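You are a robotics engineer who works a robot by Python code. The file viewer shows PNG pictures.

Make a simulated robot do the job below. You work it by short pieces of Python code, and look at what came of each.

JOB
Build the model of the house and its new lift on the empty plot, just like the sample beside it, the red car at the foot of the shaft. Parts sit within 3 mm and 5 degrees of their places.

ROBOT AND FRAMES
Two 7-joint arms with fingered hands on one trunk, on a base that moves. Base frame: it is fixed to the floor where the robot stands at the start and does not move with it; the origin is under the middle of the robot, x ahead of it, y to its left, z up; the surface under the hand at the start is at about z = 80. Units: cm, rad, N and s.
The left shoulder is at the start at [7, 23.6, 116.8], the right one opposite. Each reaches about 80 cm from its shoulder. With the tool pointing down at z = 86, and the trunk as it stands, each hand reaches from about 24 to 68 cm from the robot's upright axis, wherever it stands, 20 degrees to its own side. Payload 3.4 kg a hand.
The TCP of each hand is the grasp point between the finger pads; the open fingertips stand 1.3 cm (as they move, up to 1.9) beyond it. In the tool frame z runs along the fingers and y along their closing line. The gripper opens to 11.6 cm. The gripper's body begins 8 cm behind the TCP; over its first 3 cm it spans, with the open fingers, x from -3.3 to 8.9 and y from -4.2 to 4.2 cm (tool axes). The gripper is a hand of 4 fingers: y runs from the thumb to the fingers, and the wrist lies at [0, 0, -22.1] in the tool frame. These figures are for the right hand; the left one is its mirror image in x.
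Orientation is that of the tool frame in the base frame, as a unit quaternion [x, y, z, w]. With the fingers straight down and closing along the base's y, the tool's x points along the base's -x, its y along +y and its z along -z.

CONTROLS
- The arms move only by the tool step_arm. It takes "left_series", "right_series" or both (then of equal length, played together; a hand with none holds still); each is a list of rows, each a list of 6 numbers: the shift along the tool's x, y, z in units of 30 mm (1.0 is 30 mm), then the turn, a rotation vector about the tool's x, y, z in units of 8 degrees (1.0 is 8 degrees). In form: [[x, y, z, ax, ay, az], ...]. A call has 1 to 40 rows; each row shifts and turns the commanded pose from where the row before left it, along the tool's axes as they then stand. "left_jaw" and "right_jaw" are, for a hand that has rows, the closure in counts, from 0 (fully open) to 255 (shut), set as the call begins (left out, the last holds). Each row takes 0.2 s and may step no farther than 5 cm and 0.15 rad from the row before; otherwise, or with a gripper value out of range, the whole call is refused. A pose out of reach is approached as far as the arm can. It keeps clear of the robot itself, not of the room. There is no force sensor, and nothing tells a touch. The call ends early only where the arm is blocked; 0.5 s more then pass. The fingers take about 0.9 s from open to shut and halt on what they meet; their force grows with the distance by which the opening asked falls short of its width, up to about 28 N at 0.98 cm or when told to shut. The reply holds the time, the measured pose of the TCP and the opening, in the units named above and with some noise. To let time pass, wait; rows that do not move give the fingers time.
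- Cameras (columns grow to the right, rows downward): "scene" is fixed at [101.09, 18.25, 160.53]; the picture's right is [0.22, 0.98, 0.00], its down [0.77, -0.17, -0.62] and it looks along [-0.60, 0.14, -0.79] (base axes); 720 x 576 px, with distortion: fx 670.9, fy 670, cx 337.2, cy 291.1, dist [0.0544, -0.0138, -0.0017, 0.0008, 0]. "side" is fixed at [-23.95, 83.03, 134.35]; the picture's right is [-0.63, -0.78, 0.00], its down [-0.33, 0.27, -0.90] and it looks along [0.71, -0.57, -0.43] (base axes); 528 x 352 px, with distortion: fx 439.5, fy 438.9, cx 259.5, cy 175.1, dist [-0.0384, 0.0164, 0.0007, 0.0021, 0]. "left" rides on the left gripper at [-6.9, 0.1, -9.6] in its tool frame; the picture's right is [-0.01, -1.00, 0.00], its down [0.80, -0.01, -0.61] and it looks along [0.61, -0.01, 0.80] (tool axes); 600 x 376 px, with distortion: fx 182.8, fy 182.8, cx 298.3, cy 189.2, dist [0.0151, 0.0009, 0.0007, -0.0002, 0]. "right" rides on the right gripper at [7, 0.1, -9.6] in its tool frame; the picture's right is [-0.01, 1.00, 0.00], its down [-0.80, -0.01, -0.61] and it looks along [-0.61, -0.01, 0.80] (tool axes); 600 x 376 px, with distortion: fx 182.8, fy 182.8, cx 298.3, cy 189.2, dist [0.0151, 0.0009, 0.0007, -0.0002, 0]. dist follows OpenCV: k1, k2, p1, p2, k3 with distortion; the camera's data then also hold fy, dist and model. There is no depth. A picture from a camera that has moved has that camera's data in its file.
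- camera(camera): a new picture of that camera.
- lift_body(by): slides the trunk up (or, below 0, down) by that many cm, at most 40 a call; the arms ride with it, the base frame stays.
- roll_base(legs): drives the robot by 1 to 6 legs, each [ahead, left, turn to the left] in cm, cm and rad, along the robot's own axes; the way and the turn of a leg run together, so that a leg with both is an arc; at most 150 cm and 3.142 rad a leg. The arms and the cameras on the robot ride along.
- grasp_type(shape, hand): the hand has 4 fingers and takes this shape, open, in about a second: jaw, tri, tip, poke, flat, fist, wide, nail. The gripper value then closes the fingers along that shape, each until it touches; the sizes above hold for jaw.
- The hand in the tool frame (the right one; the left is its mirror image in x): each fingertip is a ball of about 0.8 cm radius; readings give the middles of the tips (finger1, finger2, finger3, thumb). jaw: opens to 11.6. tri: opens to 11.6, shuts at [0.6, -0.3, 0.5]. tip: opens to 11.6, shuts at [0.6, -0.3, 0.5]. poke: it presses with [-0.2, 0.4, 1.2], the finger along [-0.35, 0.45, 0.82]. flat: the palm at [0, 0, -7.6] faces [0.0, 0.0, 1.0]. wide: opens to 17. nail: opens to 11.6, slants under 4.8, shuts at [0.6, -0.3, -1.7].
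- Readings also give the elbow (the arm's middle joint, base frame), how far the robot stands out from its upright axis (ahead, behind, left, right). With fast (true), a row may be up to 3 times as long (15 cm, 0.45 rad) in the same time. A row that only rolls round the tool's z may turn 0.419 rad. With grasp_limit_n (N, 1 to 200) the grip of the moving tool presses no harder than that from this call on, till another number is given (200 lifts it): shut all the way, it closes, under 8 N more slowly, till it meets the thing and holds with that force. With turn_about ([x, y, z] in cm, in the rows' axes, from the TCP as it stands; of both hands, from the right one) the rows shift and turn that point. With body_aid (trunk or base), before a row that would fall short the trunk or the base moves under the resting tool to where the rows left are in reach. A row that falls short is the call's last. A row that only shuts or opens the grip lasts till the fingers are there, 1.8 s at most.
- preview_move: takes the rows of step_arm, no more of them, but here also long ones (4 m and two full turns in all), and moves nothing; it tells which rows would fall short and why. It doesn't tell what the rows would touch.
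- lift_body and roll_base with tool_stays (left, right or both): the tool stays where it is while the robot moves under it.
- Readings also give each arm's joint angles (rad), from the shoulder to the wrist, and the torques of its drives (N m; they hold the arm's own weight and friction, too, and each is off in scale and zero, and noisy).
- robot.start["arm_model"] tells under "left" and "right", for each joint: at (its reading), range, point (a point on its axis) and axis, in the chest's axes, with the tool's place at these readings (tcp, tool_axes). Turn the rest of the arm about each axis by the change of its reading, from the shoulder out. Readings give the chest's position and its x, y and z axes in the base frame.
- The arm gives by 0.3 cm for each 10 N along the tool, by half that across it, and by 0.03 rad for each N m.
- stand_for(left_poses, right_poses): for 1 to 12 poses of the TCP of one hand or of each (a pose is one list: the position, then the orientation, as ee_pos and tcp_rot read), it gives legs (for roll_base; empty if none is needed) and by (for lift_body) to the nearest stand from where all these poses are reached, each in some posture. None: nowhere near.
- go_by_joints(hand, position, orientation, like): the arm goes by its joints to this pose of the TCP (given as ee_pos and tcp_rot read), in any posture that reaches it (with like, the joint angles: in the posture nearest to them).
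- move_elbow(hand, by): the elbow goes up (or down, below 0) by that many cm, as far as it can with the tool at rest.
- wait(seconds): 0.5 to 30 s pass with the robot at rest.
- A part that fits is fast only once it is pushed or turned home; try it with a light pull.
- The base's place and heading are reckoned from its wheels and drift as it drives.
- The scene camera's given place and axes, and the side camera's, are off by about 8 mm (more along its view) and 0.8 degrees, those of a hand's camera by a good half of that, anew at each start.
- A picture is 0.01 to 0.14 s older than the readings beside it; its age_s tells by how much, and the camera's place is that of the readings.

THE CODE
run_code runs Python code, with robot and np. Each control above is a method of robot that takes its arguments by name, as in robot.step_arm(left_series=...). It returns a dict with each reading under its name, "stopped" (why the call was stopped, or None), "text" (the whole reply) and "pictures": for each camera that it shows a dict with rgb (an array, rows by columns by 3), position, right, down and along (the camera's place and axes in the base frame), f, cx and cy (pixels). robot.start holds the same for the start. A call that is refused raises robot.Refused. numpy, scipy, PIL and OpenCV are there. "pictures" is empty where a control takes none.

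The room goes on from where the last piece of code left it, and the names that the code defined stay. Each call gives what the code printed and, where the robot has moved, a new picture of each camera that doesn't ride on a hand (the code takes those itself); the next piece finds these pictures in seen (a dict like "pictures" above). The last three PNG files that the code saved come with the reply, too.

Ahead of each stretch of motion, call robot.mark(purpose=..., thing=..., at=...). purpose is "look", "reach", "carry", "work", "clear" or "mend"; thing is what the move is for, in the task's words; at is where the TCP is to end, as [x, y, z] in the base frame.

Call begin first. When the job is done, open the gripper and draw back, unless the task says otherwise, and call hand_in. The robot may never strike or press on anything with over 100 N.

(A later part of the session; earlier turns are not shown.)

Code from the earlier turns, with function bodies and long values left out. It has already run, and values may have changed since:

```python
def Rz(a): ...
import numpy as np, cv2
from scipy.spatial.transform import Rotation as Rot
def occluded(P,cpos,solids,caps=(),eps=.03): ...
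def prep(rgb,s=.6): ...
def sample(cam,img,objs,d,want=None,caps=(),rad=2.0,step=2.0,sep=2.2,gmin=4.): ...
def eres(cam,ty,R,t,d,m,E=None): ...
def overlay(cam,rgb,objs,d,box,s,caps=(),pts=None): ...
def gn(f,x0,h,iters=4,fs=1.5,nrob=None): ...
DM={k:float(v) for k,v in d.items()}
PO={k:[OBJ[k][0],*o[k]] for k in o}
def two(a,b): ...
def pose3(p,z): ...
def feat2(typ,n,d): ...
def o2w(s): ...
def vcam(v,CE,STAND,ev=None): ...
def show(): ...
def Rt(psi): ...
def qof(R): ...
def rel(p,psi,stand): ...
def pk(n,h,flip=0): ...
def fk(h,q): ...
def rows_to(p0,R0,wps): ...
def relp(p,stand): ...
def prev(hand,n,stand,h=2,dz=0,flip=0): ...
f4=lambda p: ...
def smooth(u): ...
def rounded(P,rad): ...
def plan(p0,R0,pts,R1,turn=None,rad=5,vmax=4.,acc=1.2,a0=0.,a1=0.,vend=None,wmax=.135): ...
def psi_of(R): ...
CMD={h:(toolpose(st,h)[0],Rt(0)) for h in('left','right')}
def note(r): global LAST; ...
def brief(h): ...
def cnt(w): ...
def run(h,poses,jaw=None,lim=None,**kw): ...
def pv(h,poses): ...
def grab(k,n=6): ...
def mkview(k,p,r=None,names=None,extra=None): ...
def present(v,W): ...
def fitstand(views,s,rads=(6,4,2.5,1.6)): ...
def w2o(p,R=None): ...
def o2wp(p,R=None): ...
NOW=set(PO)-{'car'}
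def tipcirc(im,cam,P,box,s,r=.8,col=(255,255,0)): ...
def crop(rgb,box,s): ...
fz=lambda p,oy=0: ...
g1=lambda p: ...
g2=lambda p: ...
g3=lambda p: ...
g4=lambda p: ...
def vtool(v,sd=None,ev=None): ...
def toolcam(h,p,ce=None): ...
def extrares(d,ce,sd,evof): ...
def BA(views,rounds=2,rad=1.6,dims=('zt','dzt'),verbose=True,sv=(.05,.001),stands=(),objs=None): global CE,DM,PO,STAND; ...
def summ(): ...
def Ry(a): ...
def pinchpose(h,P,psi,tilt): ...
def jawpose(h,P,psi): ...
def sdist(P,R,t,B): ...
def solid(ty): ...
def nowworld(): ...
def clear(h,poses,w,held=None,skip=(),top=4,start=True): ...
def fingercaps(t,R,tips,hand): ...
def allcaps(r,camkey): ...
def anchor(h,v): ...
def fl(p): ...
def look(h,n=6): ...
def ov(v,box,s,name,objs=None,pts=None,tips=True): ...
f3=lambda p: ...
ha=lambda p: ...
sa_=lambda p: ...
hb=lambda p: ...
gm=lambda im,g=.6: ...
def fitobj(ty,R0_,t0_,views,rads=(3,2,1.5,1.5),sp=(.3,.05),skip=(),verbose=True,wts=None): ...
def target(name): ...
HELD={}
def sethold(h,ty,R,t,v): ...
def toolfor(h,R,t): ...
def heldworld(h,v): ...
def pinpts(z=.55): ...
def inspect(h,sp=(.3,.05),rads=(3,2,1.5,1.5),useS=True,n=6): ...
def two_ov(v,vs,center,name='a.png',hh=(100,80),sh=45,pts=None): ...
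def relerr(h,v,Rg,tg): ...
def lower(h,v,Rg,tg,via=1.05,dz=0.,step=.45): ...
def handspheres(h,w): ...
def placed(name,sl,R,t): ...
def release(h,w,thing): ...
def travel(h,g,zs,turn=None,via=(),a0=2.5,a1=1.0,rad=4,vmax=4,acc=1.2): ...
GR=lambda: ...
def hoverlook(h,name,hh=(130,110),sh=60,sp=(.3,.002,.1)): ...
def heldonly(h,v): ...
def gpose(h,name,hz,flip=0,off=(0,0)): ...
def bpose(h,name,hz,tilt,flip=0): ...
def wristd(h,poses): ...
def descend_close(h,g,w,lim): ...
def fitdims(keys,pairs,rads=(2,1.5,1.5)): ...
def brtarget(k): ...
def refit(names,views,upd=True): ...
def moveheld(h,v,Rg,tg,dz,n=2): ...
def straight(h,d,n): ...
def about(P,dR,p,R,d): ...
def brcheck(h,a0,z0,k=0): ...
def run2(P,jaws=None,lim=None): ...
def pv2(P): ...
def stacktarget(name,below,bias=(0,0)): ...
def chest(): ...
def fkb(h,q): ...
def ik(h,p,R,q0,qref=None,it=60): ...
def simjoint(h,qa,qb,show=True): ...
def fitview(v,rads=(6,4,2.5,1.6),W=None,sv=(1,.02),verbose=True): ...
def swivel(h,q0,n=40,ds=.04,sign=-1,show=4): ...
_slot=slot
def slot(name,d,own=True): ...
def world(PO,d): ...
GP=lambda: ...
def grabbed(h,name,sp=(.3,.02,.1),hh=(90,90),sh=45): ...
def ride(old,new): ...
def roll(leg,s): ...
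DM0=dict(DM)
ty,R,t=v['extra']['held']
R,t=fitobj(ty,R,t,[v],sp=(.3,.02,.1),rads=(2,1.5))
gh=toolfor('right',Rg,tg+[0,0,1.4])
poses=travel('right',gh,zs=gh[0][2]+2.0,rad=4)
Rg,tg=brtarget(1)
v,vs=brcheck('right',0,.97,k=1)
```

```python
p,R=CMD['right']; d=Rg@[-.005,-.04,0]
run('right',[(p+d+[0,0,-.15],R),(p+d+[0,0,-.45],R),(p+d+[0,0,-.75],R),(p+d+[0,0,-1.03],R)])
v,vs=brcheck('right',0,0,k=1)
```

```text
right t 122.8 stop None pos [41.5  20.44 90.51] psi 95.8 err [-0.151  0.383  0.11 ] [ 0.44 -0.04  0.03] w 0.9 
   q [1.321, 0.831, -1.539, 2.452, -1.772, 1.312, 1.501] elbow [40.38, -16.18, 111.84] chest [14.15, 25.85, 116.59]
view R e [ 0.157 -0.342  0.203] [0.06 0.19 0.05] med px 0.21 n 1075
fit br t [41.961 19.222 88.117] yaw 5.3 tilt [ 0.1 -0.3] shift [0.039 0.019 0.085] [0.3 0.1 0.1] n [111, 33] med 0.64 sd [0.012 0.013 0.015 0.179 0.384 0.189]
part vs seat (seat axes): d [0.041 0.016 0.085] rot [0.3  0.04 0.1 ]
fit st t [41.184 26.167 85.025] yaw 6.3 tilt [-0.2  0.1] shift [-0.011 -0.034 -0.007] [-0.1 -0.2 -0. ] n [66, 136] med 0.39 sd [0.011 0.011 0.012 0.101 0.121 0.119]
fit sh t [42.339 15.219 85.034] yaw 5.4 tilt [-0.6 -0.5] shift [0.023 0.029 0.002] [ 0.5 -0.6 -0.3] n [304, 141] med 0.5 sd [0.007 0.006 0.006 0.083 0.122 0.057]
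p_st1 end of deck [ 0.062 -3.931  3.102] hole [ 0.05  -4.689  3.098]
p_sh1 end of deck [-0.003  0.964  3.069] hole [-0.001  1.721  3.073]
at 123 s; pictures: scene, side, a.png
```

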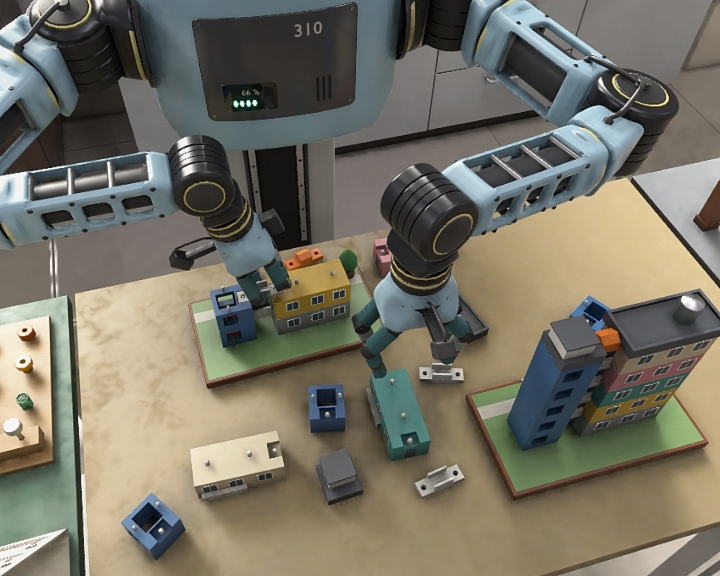

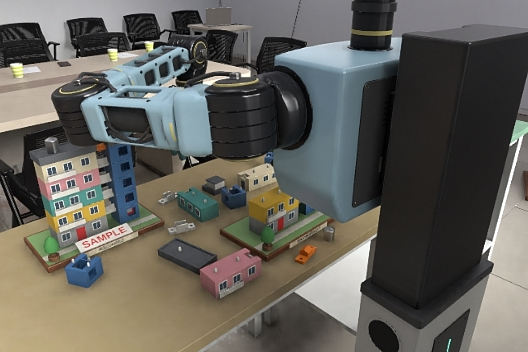

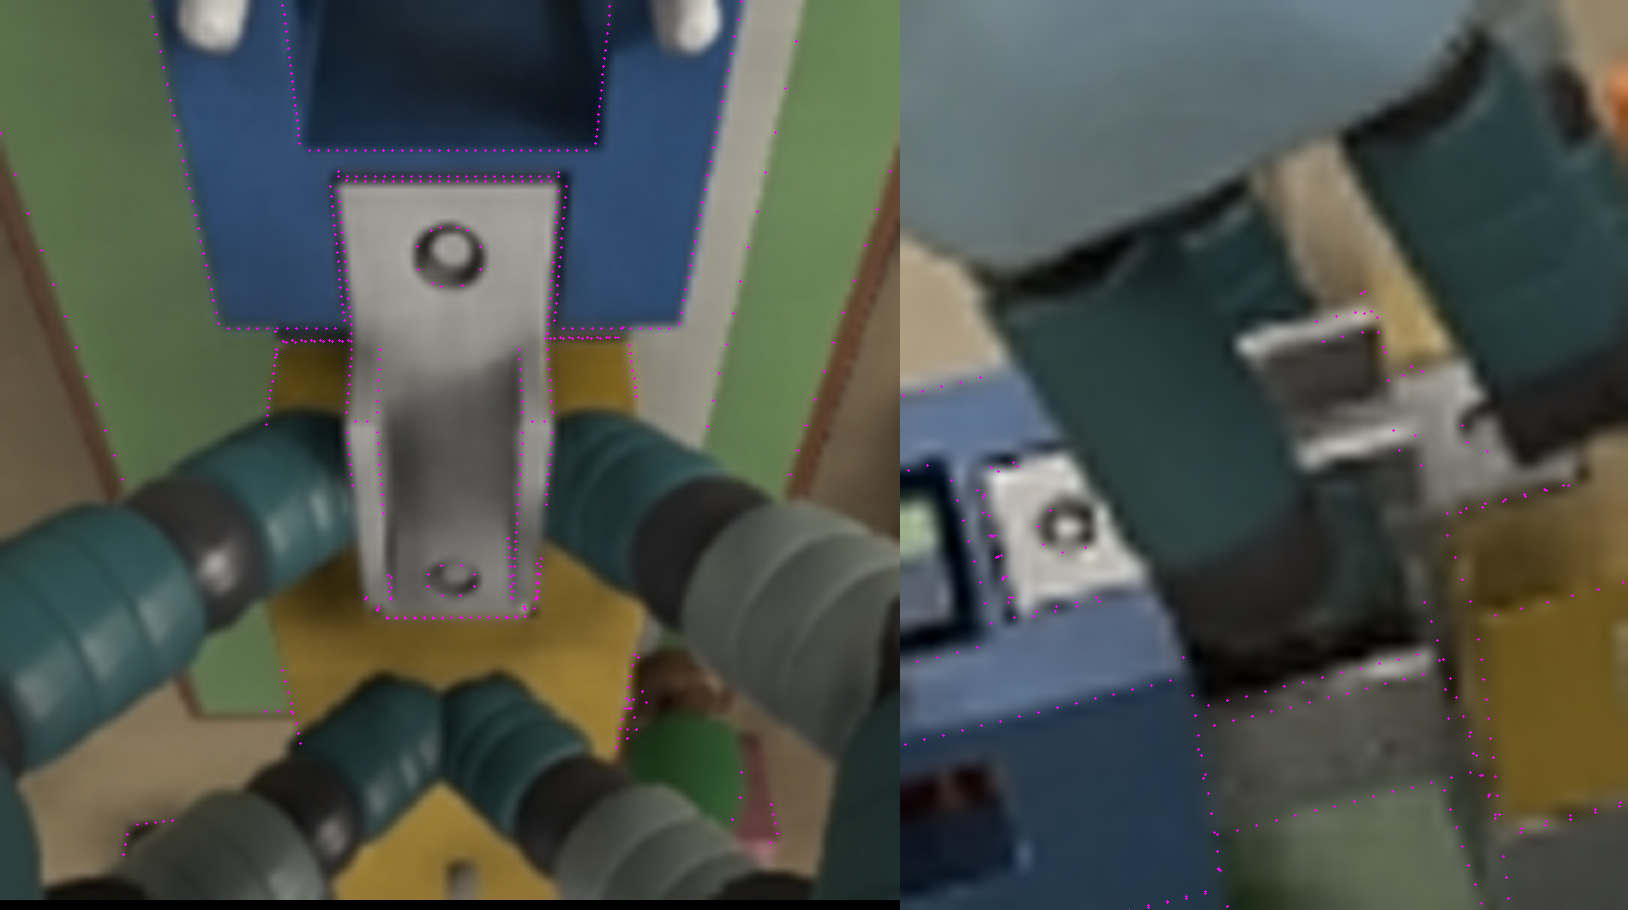

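```python
PO['p_st1'][1:4]=[41.205,26.185,0.107]; PO['p_sh1'][1:4]=[42.315,15.20,0.099]
PO['p_br1']=['br',41.945,19.205,np.radians(5.3),'br1']; NOW.add('p_br1')
anchor('right',v)
release('right',3.2,'white bridge')
gs=gpose('right','sb',3.05,0,(0,-.1)); print(gs[0])
ghs=(gs[0]+[0,0,5.5],gs[1])
pr=travel('right',ghs,zs=CMD['right'][0][2]+3.5,rad=4)
wristd('right',pr); clear('right',pr,3.2,top=6); clear('right',pr[3:],6.6,start=False); pv('right',pr)
print(np.array([p for p,R in pr]).round(1))
```

```text
right t 124.0 stop None pos [41.54 20.39 90.45] psi 95.8 err [-0.149  0.284 -0.113] [-0.1  -0.15 -0.11] w 3.33 
   q [1.319, 0.831, -1.541, 2.452, -1.773, 1.312, 1.501] elbow [40.57, -16.29, 111.41] chest [14.16, 25.85, 116.59]
[68.255  1.541 83.365]
wrist distance 24.9 .. 47.7
clear [('p_br1', (0.44, 0)), ('p_st1', (0.97, 0)), ('p_sh1', (0.98, 0)), ('p_br0', (2.9, 0)), ('sb', (3.05, 15)), ('p_st0', (3.87, 0))] of 16
clear [('p_sh1', (2.5, 0)), ('p_br1', (3.23, 0)), ('sb', (3.75, 11)), ('cream', (4.11, 11))] of 13
preview 16 rows: every row is in reach
[[41.7 20.1 91.4]
 [42.2 19.7 93.1]
 [44.3 18.2 94. ]
 [46.6 16.6 94.1]
 [48.9 15.1 94.1]
 [51.2 13.5 94.1]
 [53.4 11.9 94.1]
 [55.7 10.3 94.1]
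 [58.   8.7 94.1]
 [60.3  7.1 94.1]
 [62.5  5.5 94.1]
 [64.8  4.  94.1]
 [67.   2.4 93.5]
 [68.1  1.6 91.5]
 [68.3  1.5 89.7]
 [68.3  1.5 88.9]]
at 124 s; pictures: scene, side
```

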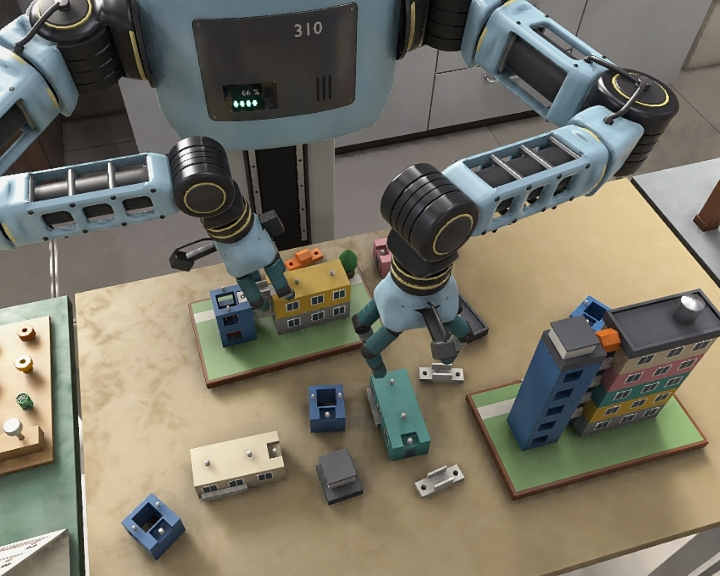

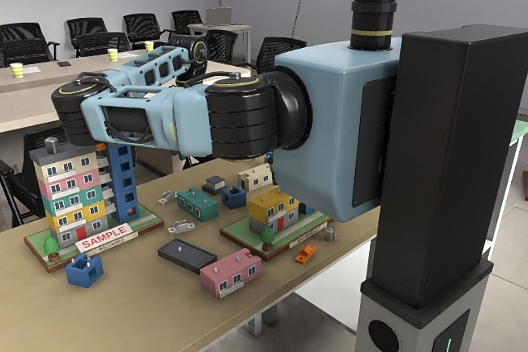

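```python
clear('right',pr[:4],6.6,top=4)
robot.mark(purpose='clear',thing='white bridge',at=fl(ghs[0]))
run('right',pr,jaw=cnt(6.6))
vl,vs,Rb,tb=hoverlook('left','teal')
print(PO['teal'])
refit(['p_st1','p_sh1','p_br1'],[vs,vl],upd=False)
```

```text
clear [('p_st1', (1.53, 0)), ('p_sh1', (1.59, 0)), ('p_br1', (2.11, 2)), ('p_br0', (3.9, 0))] of 4
right t 127.7 stop None pos [68.19  1.81 88.9 ] psi 38.5 err [-0.065  0.269  0.035] [ 0.01 -0.36  0.  ] w 6.44 
   q [1.407, 0.754, -1.511, 1.431, -1.688, 1.494, 1.567] elbow [41.66, -14.74, 113.63] chest [14.24, 25.9, 117.08]
view L e [ 0.123 -0.218 -0.035] [ 0.03  0.01 -0.03] med px 0.16 n 1354
fit st t [60.286 34.734 79.623] yaw 91.1 tilt [-0.  0.] shift [ 0.006 -0.002 -0.009] [-0. -0. -0.] n [124, 180] med 0.33 sd [0.012 0.008 0.022 0.102 0.091 0.066]
['st', np.float64(60.27970953606173), np.float64(34.73533371503743), np.float64(1.591572283099253)]
fit st t [41.175 26.202 85.041] yaw 6.0 tilt [ 0.  -0.1] shift [-0.03   0.017  0.009] [ 0.1  0.  -0.2] n [154, 79] med 0.32 sd [0.024 0.012 0.024 0.149 0.118 0.158]
fit sh t [42.292 15.209 85.036] yaw 5.6 tilt [-0.1 -0.1] shift [-0.023  0.009  0.004] [ 0.1 -0.1 -0.1] n [151, 0] med 0.25 sd [0.06  0.01  0.073 0.135 0.148 0.199]
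fit br t [41.876 19.218 88.019] yaw 5.4 tilt [-0.1  0. ] shift [-0.069  0.013 -0.013] [-0.  -0.1  0.1] n [76, 0] med 0.67 sd [0.062 0.013 0.077 0.168 0.169 0.334]
at 128 s; pictures: scene, side, a.png
```

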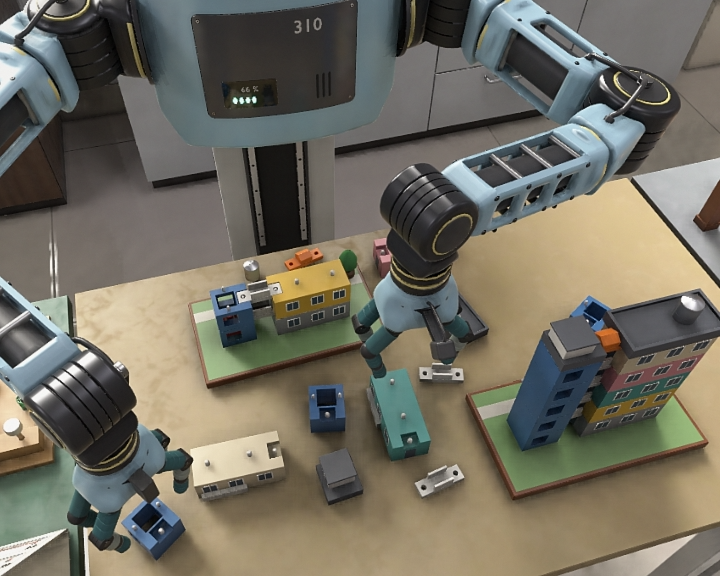

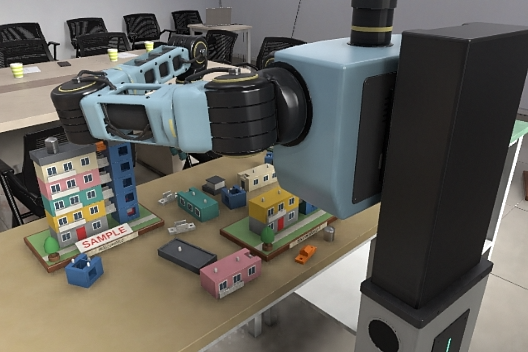

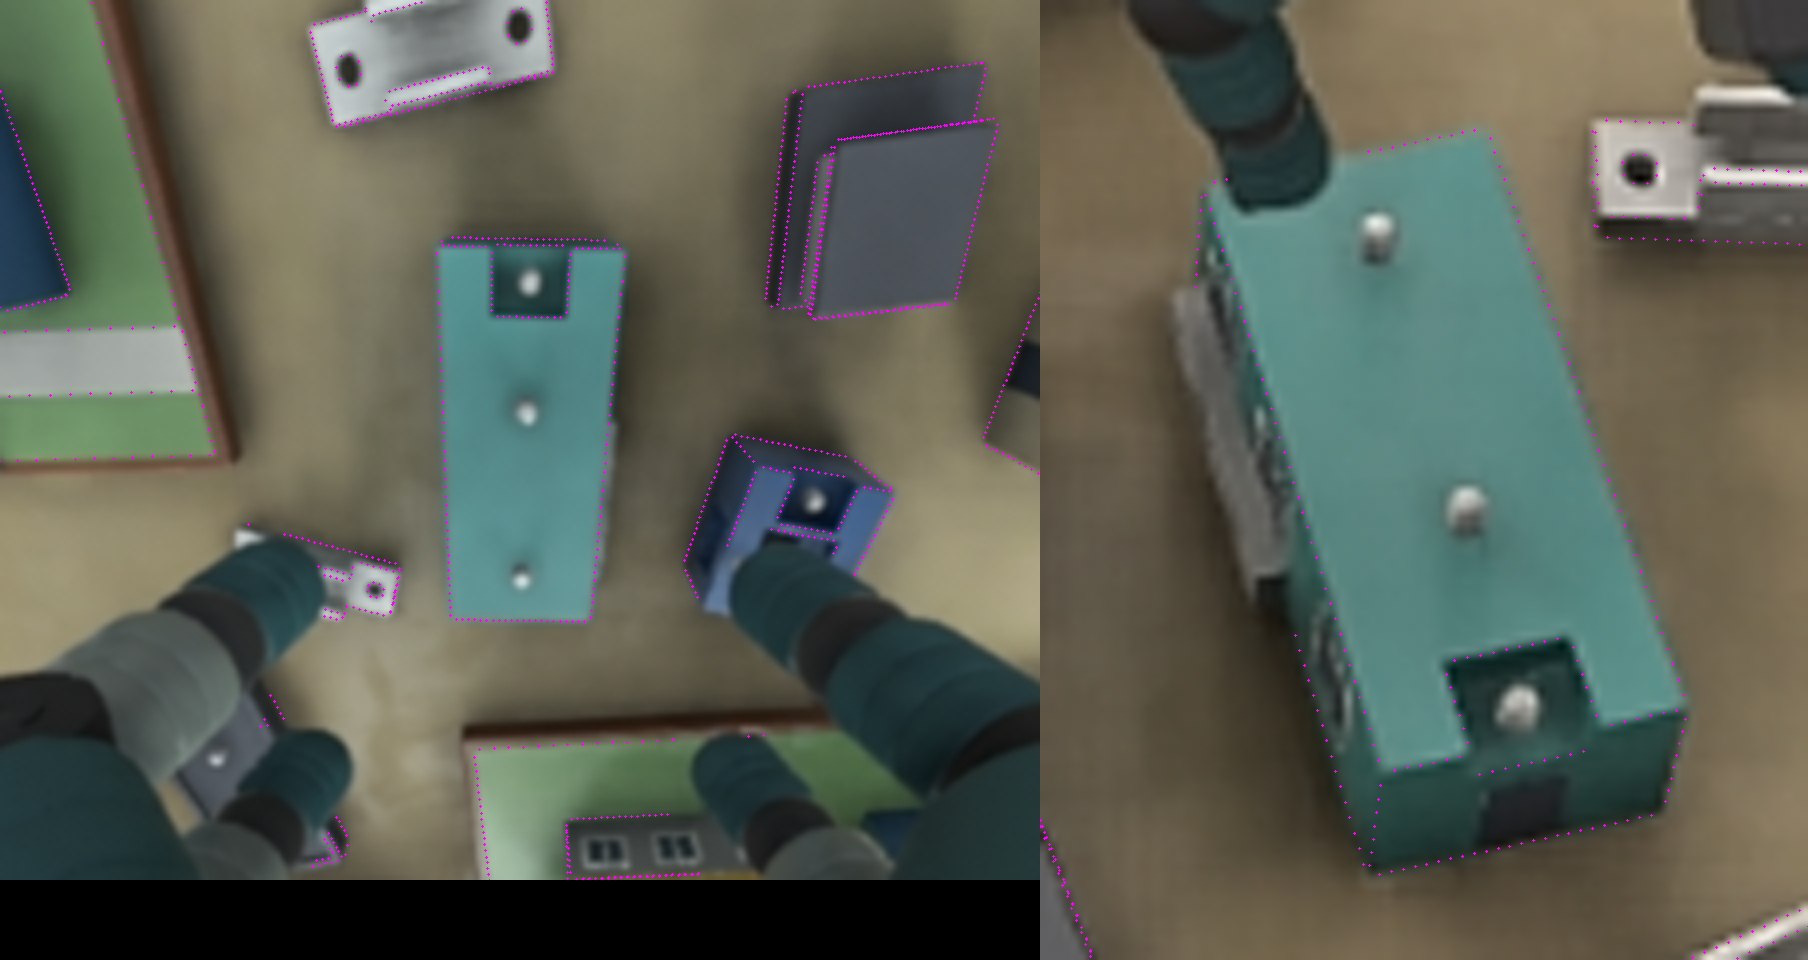

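```python
PO['teal'][1:4]=[60.285,34.734,np.radians(91.1)]
g=gpose('left','teal',2.9,-180); print(g[0],CMD['left'][0])
poses=plan(*CMD['left'],[g[0]],g[1],acc=.9)
wristd('left',poses); clear('left',poses,7,top=5); pv('left',poses); print(np.array(solid('st')).round(2))
```

```text
[60.091 33.903 83.215] [59.885 34.074 96.841]
wrist distance 41.9 .. 43.7
clear [('teal', (0.99, 6)), ('sc', (1.57, 7)), ('table', (1.9, 7)), ('b3', (2.8, 7)), ('cap', (3.2, 7))] of 8
preview 8 rows: every row is in reach
[[-2.5   2.5  -5.5   5.5   0.    3.  ]
 [-2.5  -1.05 -5.5   5.5   0.    3.8 ]
 [ 1.05  2.5  -5.5   5.5   0.    3.8 ]
 [-2.5   2.5  -3.9   5.5   0.    3.8 ]
 [-3.25 -2.4  -0.9   5.1   0.    1.15]
 [-0.3   0.3  -1.9  -1.3   3.3   4.65]
 [-0.3   0.3   3.3   3.9   3.3   4.65]]
at 128 s; pictures: scene, side
```

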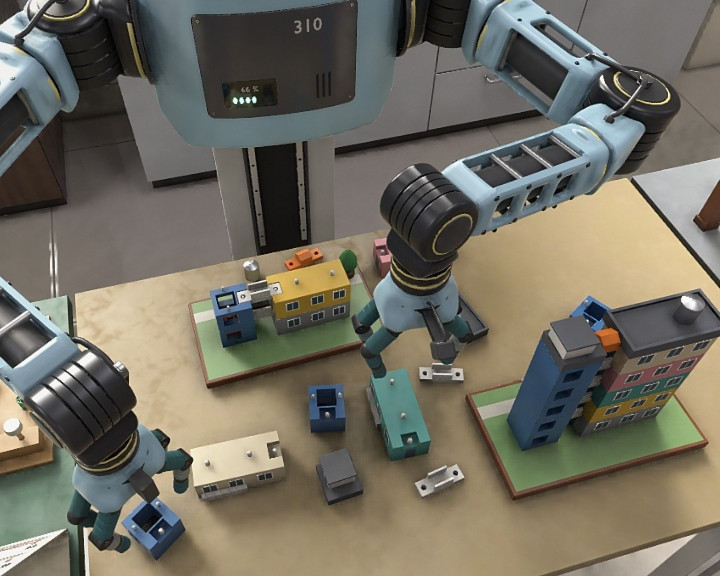

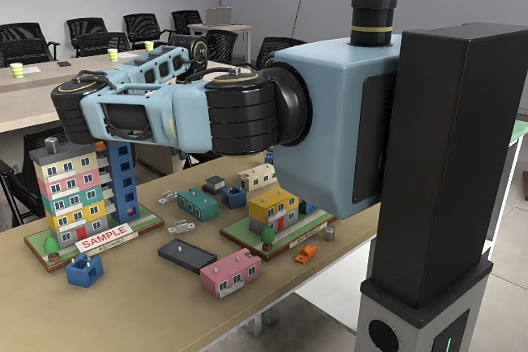

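```python
robot.mark(purpose='reach',thing='teal storey',at=fl(g[0]))
descend_close('left',g,7,16)
v,vs=grabbed('left','teal',hh=(110,110),sh=60)
print(HELD['left'][2],np.degrees(Rot.from_matrix(HELD['left'][1]).as_euler('xyz')).round(1))
Rg,tg=stacktarget('st2','p_st1',bias=(0,.02))
gh=toolfor('left',Rg,tg+[0,0,1.9]); print(gh[0],np.degrees(np.arctan2(-gh[1][1,0],-gh[1][0,0])))
poses=travel('left',gh,zs=gh[0][2]+1.5,rad=4,a0=5,a1=2)
wristd('left',poses); clear('left',poses,5,held=HELD['left'],start=False,top=8); pv('left',poses)
print(np.array([p for p,R in poses]).round(1))
```

```text
left t 129.7 stop None pos [59.91 34.04 83.27] psi 0.8 err [-0.181  0.137  0.055] [0.11 0.12 0.02] w 6.77 
   q [1.234, 0.525, -1.513, 1.66, -1.871, 1.485, -0.41] elbow [44.65, 60.37, 108.84] chest [14.24, 25.89, 117.07]
left t 131.4 stop None pos [59.91 34.05 83.24] psi 0.8 err [-0.181  0.147  0.025] [0.11 0.12 0.02] w 4.49 
   q [1.234, 0.525, -1.513, 1.66, -1.871, 1.485, -0.41] elbow [44.65, 60.37, 108.84] chest [14.25, 25.89, 117.07]
[[-1.86, 3.13, 0.43], [1.89, 3.06, 0.35], [1.85, -3.0, 0.28], [-1.88, -2.85, 0.33]]
view L e [ 0.086 -0.089 -0.086] [-0.2   0.05 -0.07] med px 0.3 n 754
fit st t [60.264 34.792 79.607] yaw 91.2 tilt [-0.1  0.1] shift [-0.021  0.058 -0.025] [-0.1 -0.1  0.1] n [277, 91] med 0.36 sd [0.005 0.01  0.007 0.155 0.052 0.042]
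[0.035 0.034 3.526] [179.7  -0.1  90. ]
below is off by [0.023 0.006] yaw 0.33
[40.906 25.415 94.257] -84.45860808376798
wrist distance 31.3 .. 43.6
clear [('p_br1/part', (0.78, 16)), ('p_st1/part', (1.05, 16)), ('table/part', (1.74, 0)), ('b3/part', (2.4, 0)), ('sc', (2.83, 0)), ('b4/part', (3.03, 0)), ('sc/part', (3.24, 0)), ('table', (3.54, 0))] of 18
preview 18 rows: every row is in reach
[[60.1 33.9 83.9]
 [60.1 33.9 85.9]
 [60.1 33.9 89. ]
 [60.1 33.9 91.3]
 [60.  33.9 93.1]
 [59.2 33.5 94.7]
 [57.8 32.9 95.6]
 [56.2 32.2 95.8]
 [54.5 31.4 95.8]
 [52.9 30.7 95.8]
 [51.2 30.  95.8]
 [49.5 29.2 95.8]
 [47.9 28.5 95.8]
 [46.2 27.8 95.8]
 [44.6 27.  95.8]
 [42.7 26.2 95.7]
 [41.  25.5 95. ]
 [40.9 25.4 94.3]]
at 131 s; pictures: scene, side, b.png
```

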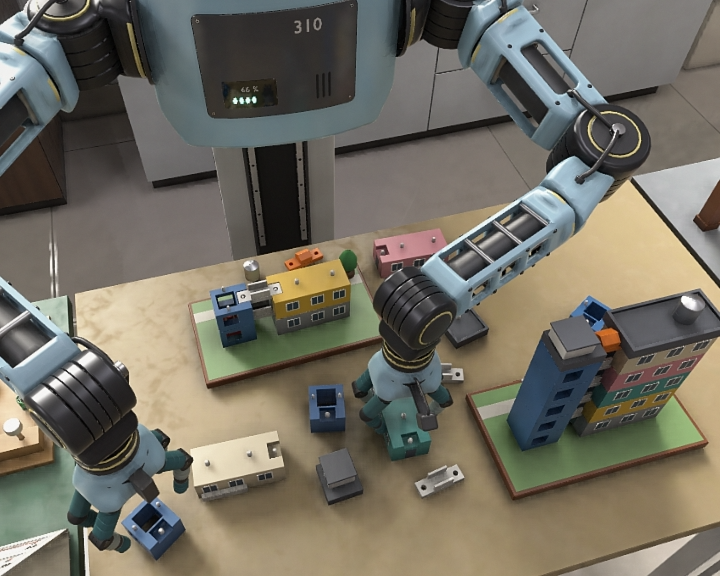

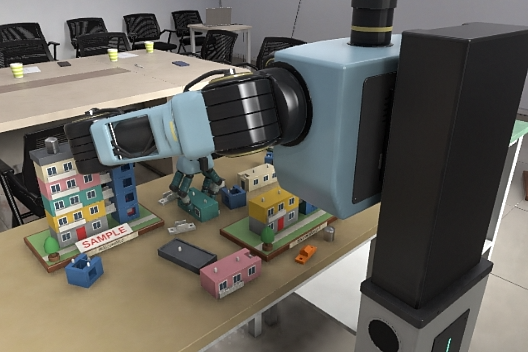

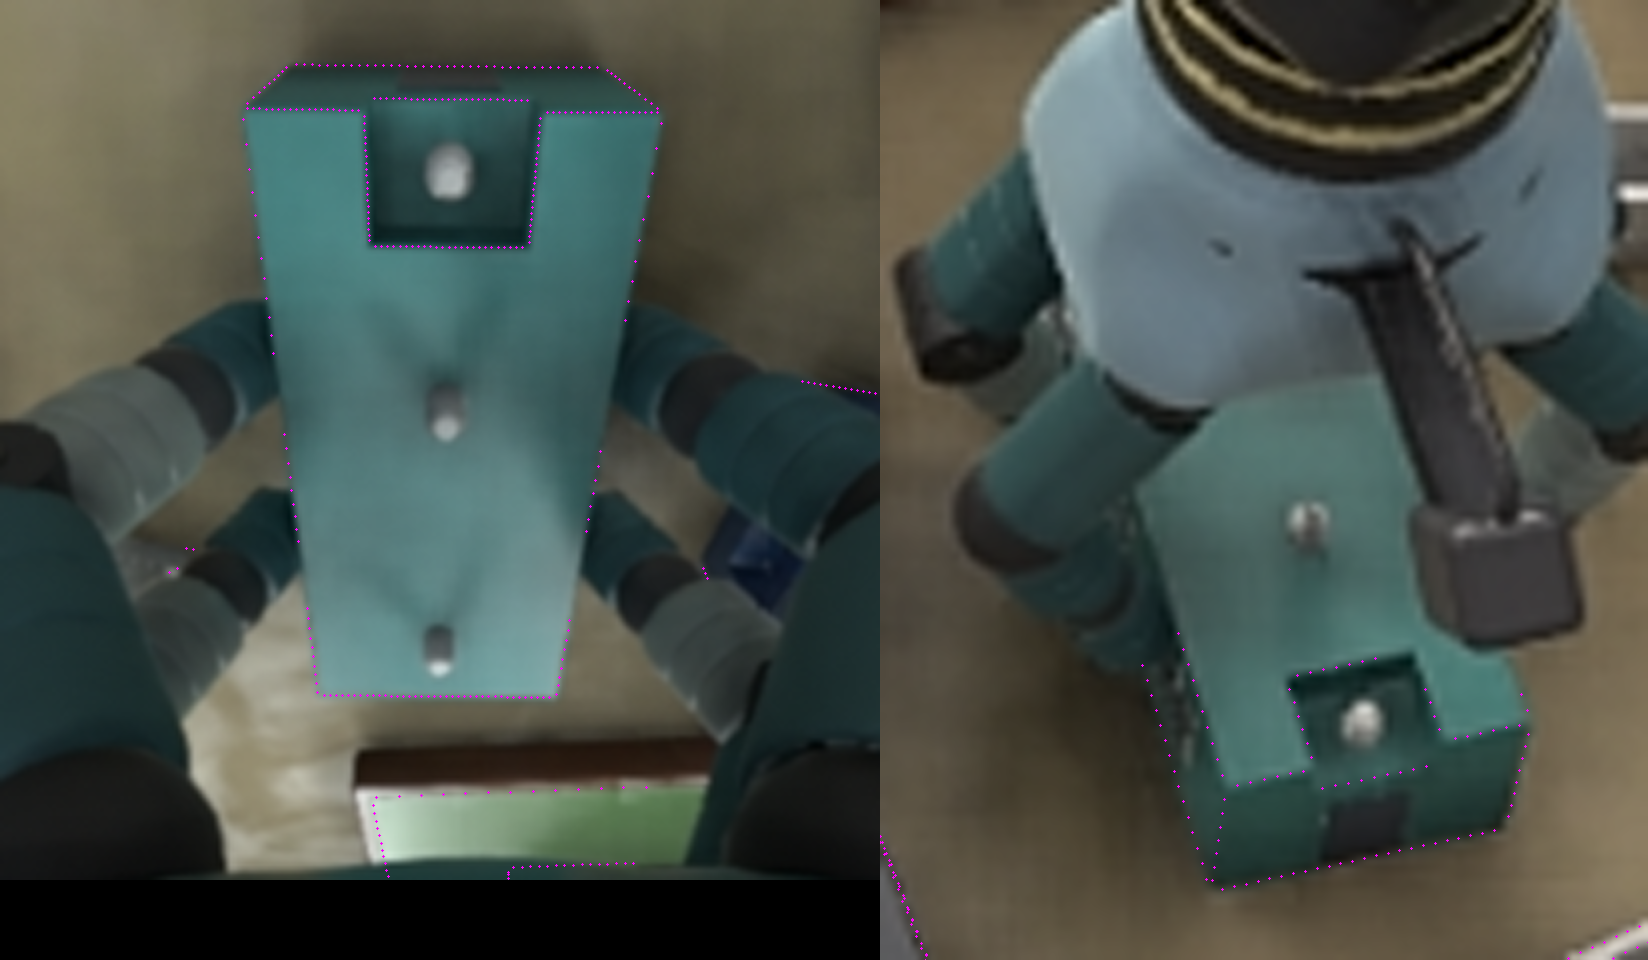

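```python
robot.mark(purpose='carry',thing='teal storey',at=fl(toolfor('left',Rg,tg)[0]))
run('left',poses)
v,vs=inspect('left')
refit(['p_st1','p_sh1','p_br1'],[v,vs],upd=False)
relerr('left',v,Rg,tg); two_ov(v,vs,tg+[0,0,2.],hh=(110,110),sh=55)
```

```text
left t 135.6 stop None pos [40.9  25.67 94.26] psi -84.5 err [-0.006  0.255  0.003] [-0.04 -0.17 -0.03] w 4.49 
   q [1.407, 0.318, -1.48, 2.231, -1.676, 1.703, -1.138] elbow [47.66, 55.23, 112.82] chest [14.21, 25.87, 117.07]
view L e [ 0.231 -0.161 -0.06 ] [0.12 0.22 0.05] med px 0.21 n 1136
fit st t [41.164 26.195 90.702] yaw 5.9 tilt [-0.5  0.1] shift [ 0.025 -0.012 -0.013] [-0.1 -0.5  0. ] n [281, 121] med 0.61 sd [0.01  0.004 0.006 0.054 0.16  0.045]
fit st t [41.199 26.196 85.064] yaw 6.0 tilt [-0.1  0.1] shift [-0.006  0.011  0.032] [-0.1 -0.1 -0.1] n [26, 115] med 0.48 sd [0.019 0.01  0.025 0.153 0.142 0.172]
fit sh t [42.325 15.209 85.074] yaw 5.5 tilt [-0.1 -0.3] shift [0.01  0.009 0.042] [ 0.3 -0.1 -0.2] n [46, 153] med 0.32 sd [0.012 0.008 0.016 0.109 0.143 0.104]
fit br t [41.931 19.229 88.082] yaw 5.7 tilt [0.  0.1] shift [-0.014  0.024  0.05 ] [-0.1  0.   0.4] n [165, 60] med 0.61 sd [0.006 0.006 0.014 0.154 0.164 0.145]
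part vs seat (seat axes): d [-0.016 -0.     1.87 ] rot [-0.16 -0.45  0.1 ]
at 136 s; pictures: scene, side, a.png
```

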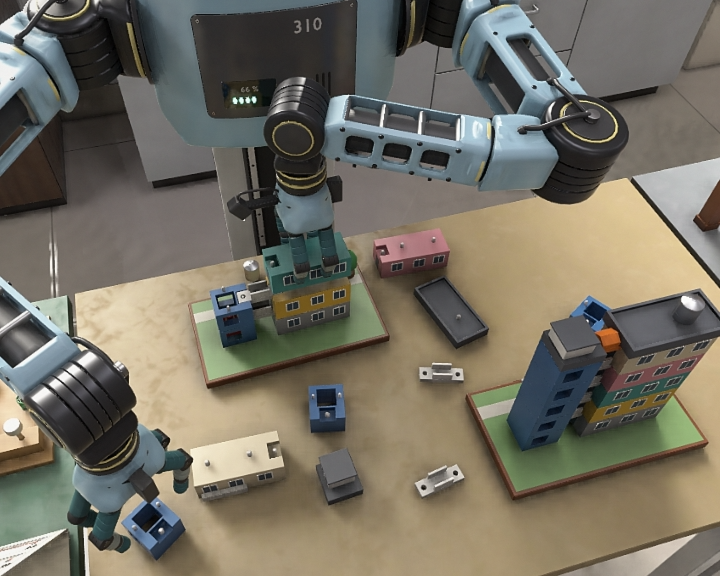

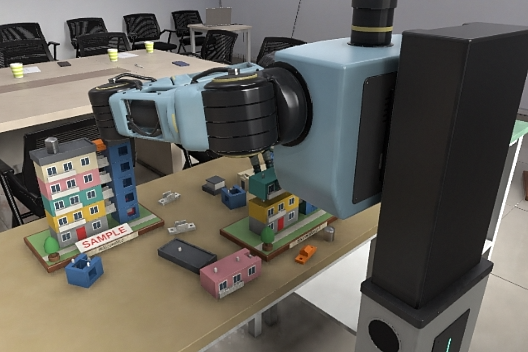

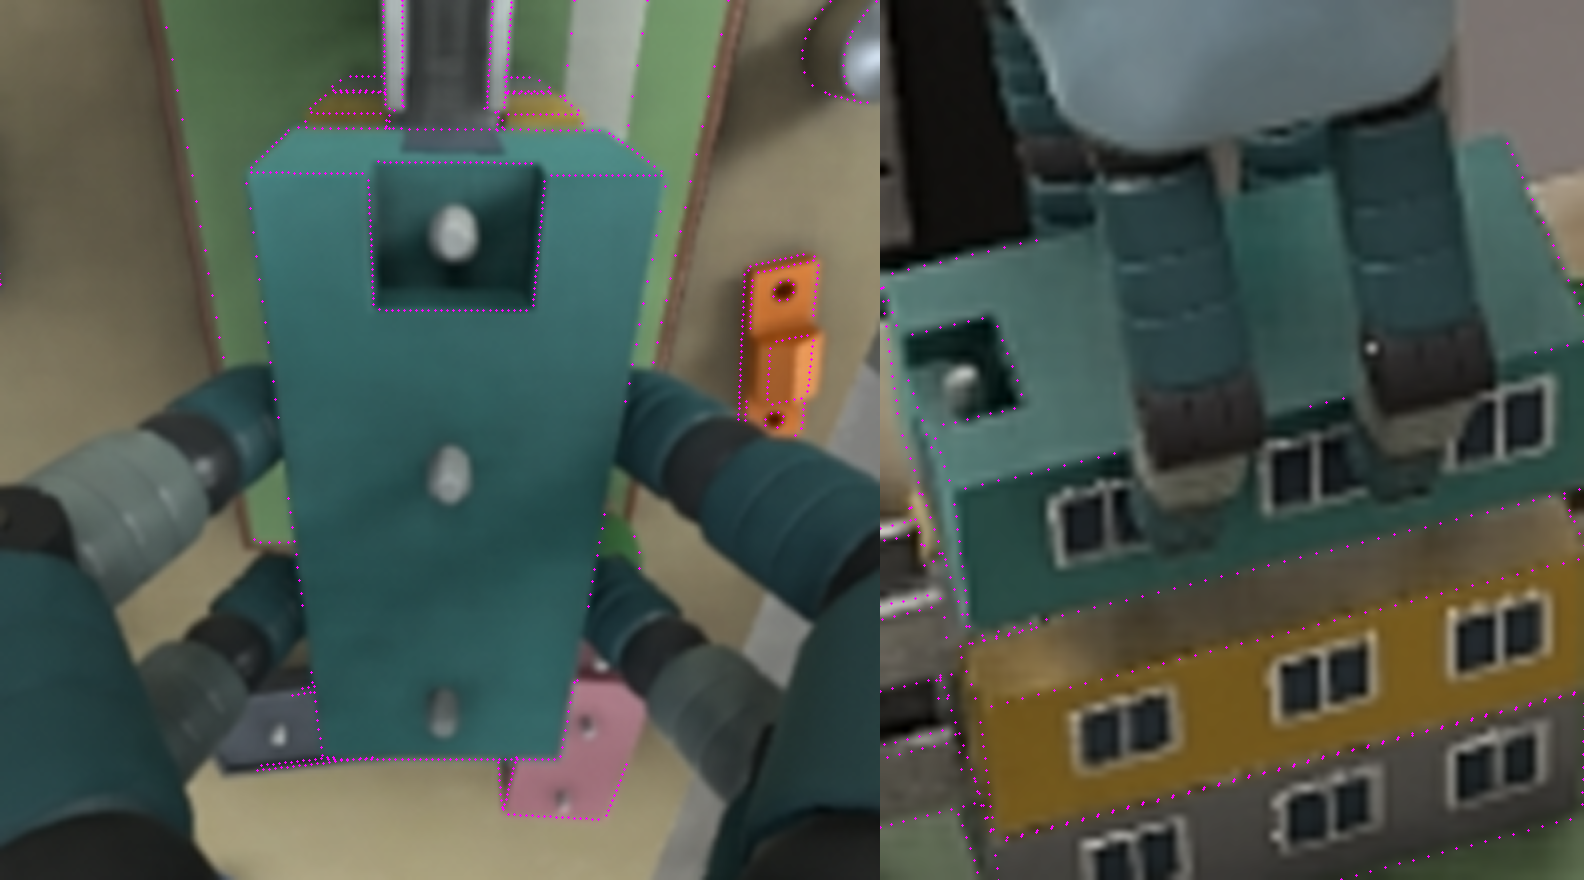

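```python
Rg,tg=stacktarget('st2','p_st1',bias=(0,.02)); tg=tg+Rg@[.01,.01,0]
lower('left',v,Rg,tg,via=1.35,dz=-.15)
v,vs=inspect('left')
relerr('left',v,Rg,tg); two_ov(v,vs,tg+[0,0,2.],hh=(110,110),sh=55)
```

```text
below is off by [0.023 0.006] yaw 0.33
left t 137.0 stop None pos [40.75 25.56 92.34] psi -84.5 err [-0.169  0.126  0.12 ] [ 0.1  -0.06  0.01] w 4.49 
   q [1.379, 0.323, -1.522, 2.217, -1.721, 1.676, -1.154] elbow [47.37, 54.87, 111.91] chest [14.19, 25.87, 117.08]
view L e [ 0.23  -0.201  0.035] [ 0.09  0.3  -0.02] med px 0.18 n 1320
fit st t [41.21  26.219 88.898] yaw 5.9 tilt [ 0.1 -0.3] shift [ 0.004  0.019 -0.012] [ 0.3 -0.  -0.1] n [249, 126] med 0.44 sd [0.01  0.004 0.006 0.059 0.159 0.046]
part vs seat (seat axes): d [0.022 0.009 0.066] rot [0.35 0.05 0.05]
at 137 s; pictures: scene, side, a.png
```

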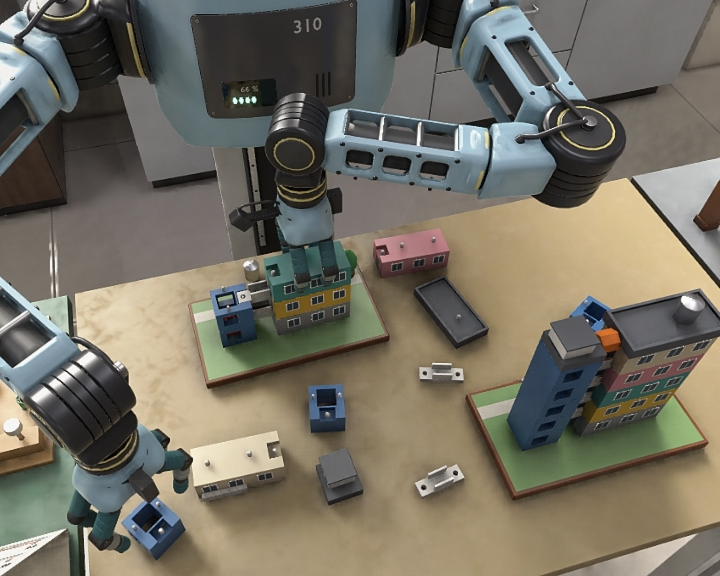

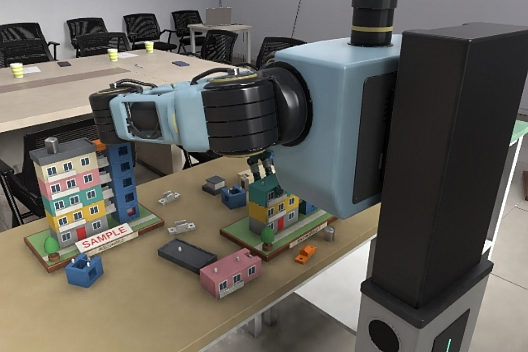

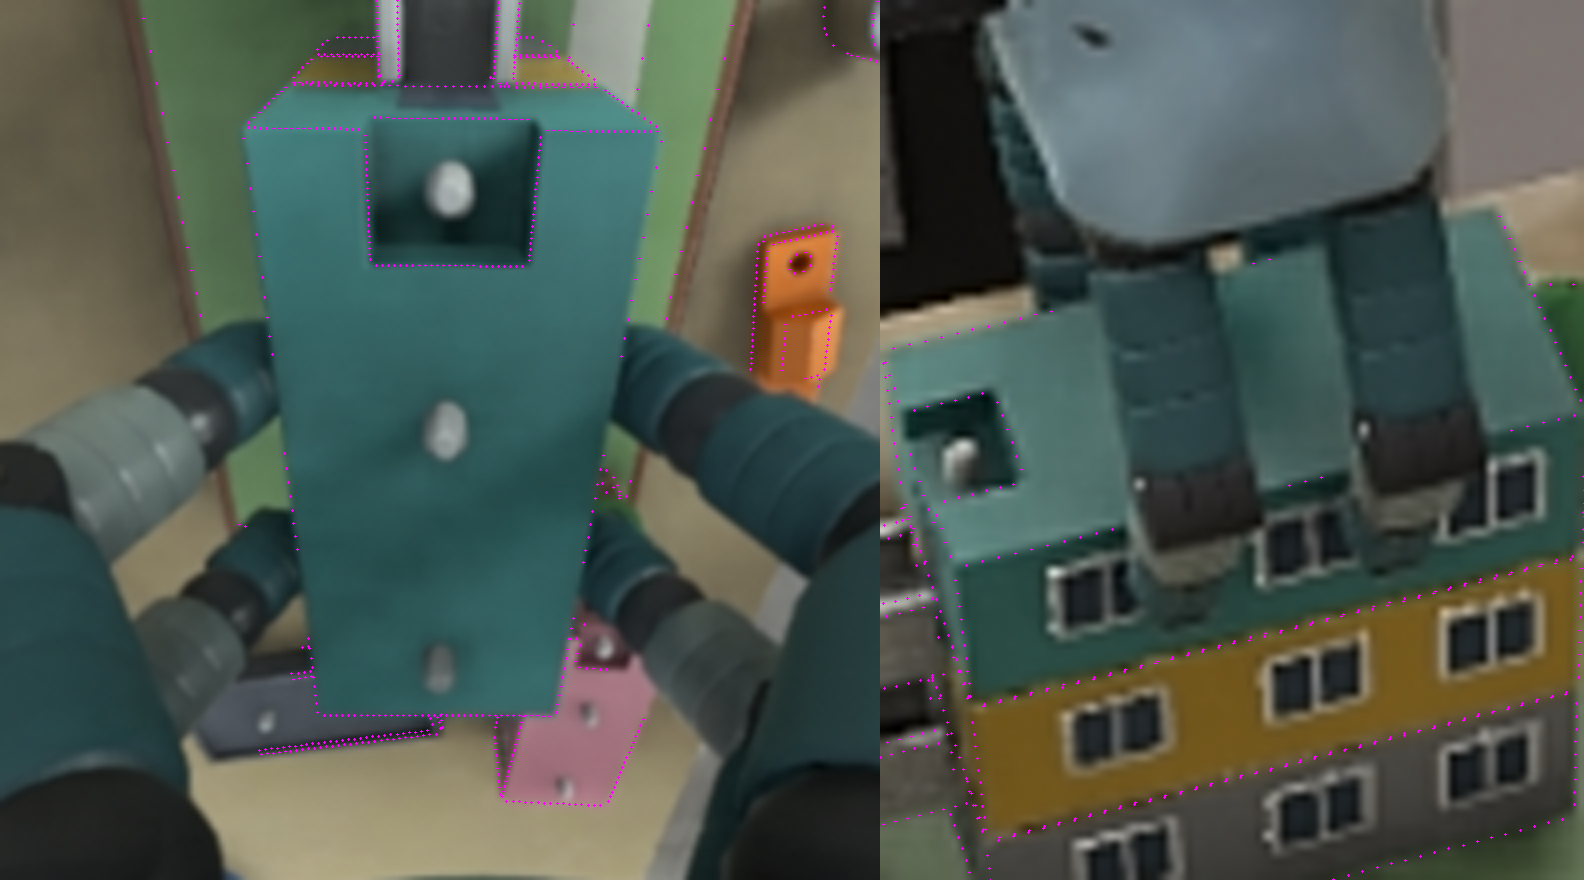

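```python
def slot(name,d,own=True): return _slot(name,{**d,'Hp':3.828} if own else d)
ty,R,t=v['extra']['held']; placed('p_st2','st2',R,t); anchor('left',v)
release('left',7,'teal storey')
gb=bpose('left','b4',1.33,17,-180); print(gb[0])
ghb=(gb[0]+[0,0,3.],gb[1])
pl=travel('left',ghb,zs=CMD['left'][0][2]+4.5,rad=4,a0=3.5)
wristd('left',pl+[gb]); clear('left',pl[:6],7,top=6); clear('left',pl[4:]+[gb],3.4,start=False,top=6); pv('left',pl+[gb])
print(np.array([p for p,R in pl]).round(1))
```

```text
left t 138.1 stop None pos [40.73 25.5  92.35] psi -84.5 err [-0.214  0.079 -0.097] [ 0.02 -0.18 -0.11] w 6.87 
   q [1.377, 0.321, -1.525, 2.215, -1.724, 1.672, -1.155] elbow [47.45, 54.96, 111.99] chest [14.19, 25.87, 117.07]
[69.248 38.342 82.147]
wrist distance 31.6 .. 54.4
clear [('p_st2', (0.96, 0)), ('p_st1', (2.9, 0)), ('p_br1', (4.28, 0)), ('p_st0', (6.39, 0)), ('p_tree', (6.76, 0)), ('p_sh1', (6.84, 0))] of 6
clear [('table', (0.27, 10)), ('b4', (0.71, 10)), ('splot', (3.15, 10)), ('cap', (5.77, 10)), ('s_cap', (5.82, 6)), ('s_sh4', (6.11, 7))] of 12
preview 16 rows: every row is in reach
[[40.9 25.4 93.2]
 [41.2 25.5 95.1]
 [43.2 26.5 96.8]
 [46.6 28.  96.9]
 [50.  29.5 96.9]
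 [53.3 31.1 96.9]
 [56.7 32.6 96.9]
 [60.1 34.2 96.9]
 [63.5 35.7 96.9]
 [66.8 37.2 96.8]
 [69.1 38.3 94.4]
 [69.2 38.3 90.7]
 [69.2 38.3 87.8]
 [69.2 38.3 85.9]
 [69.2 38.3 85.1]]
at 138 s; pictures: scene, side
```

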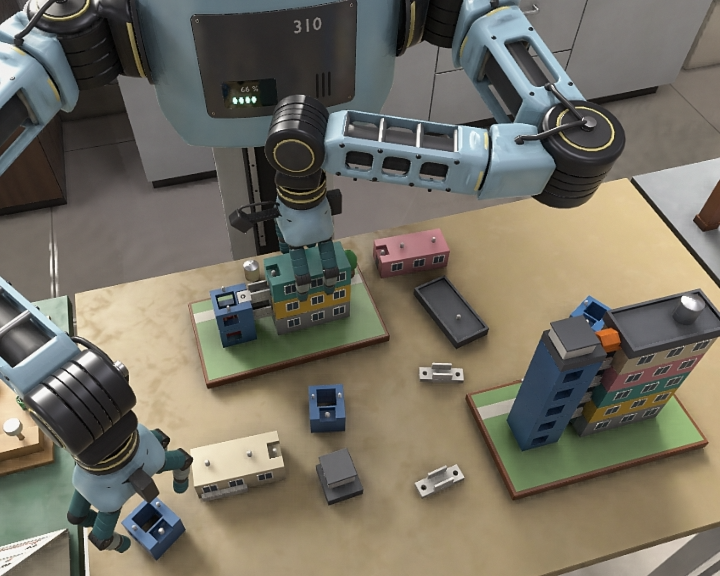

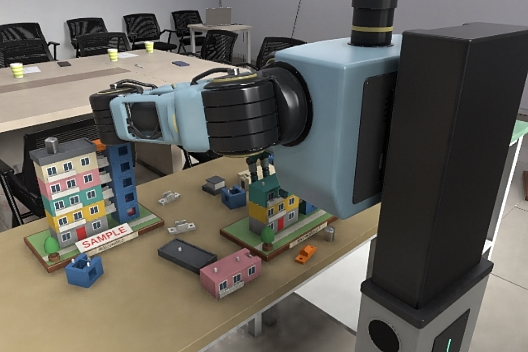

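```python
clear('left',pl[4:],7,start=False,top=4)
robot.mark(purpose='clear',thing='teal storey',at=fl(ghb[0]))
run('left',pl)
vr,vs,Rb,tb=hoverlook('right','sb',hh=(100,90),sh=45)
print(PO['sb'])
refit(['p_st2','p_sh1','p_br1'],[vs,vr],upd=False)
```

```text
clear [('b4', (3.29, 9)), ('table', (3.34, 9)), ('splot', (4.29, 9)), ('p_st2', (4.54, 0))] of 11
left t 141.6 stop None pos [69.29 38.36 85.07] psi -78.3 err [ 0.042  0.018 -0.077] [ 0.11 -0.18 -0.53] w 6.91 
   q [1.426, 0.216, -1.672, 1.03, -1.78, 1.637, -2.089] elbow [47.95, 52.63, 112.31] chest [14.21, 25.79, 116.66]
view R e [-0.04  -0.228  0.003] [ 0.04 -0.08 -0.02] med px 0.16 n 885
fit sh t [68.707  2.479 79.639] yaw -51.1 tilt [0. 0.] shift [ 0.003 -0.002  0.007] [-0.   0.   0.1] n [232, 140] med 0.27 sd [0.006 0.006 0.008 0.089 0.086 0.096]
['sh', np.float64(68.70425940302513), np.float64(2.480203146087656), np.float64(-0.8927060730477631)]
fit st t [41.123 26.213 88.783] yaw 5.9 tilt [-0.1 -0.1] shift [-0.087 -0.006 -0.105] [ 0.1 -0.1 -0. ] n [170, 0] med 0.32 sd [0.051 0.015 0.059 0.149 0.129 0.157]
fit sh t [42.307 15.209 85.056] yaw 5.6 tilt [-0.1 -0.1] shift [-0.008  0.009 -0.004] [ 0.1 -0.1 -0. ] n [153, 0] med 0.26 sd [0.06  0.01  0.073 0.135 0.148 0.2  ]
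fit br t [41.913 19.258 88.072] yaw 5.1 tilt [-0.  0.] shift [-0.032  0.053  0.012] [-0.  -0.  -0.2] n [41, 0] med 0.43 sd [0.063 0.018 0.079 0.169 0.17  0.608]
at 142 s; pictures: scene, side, a.png
```

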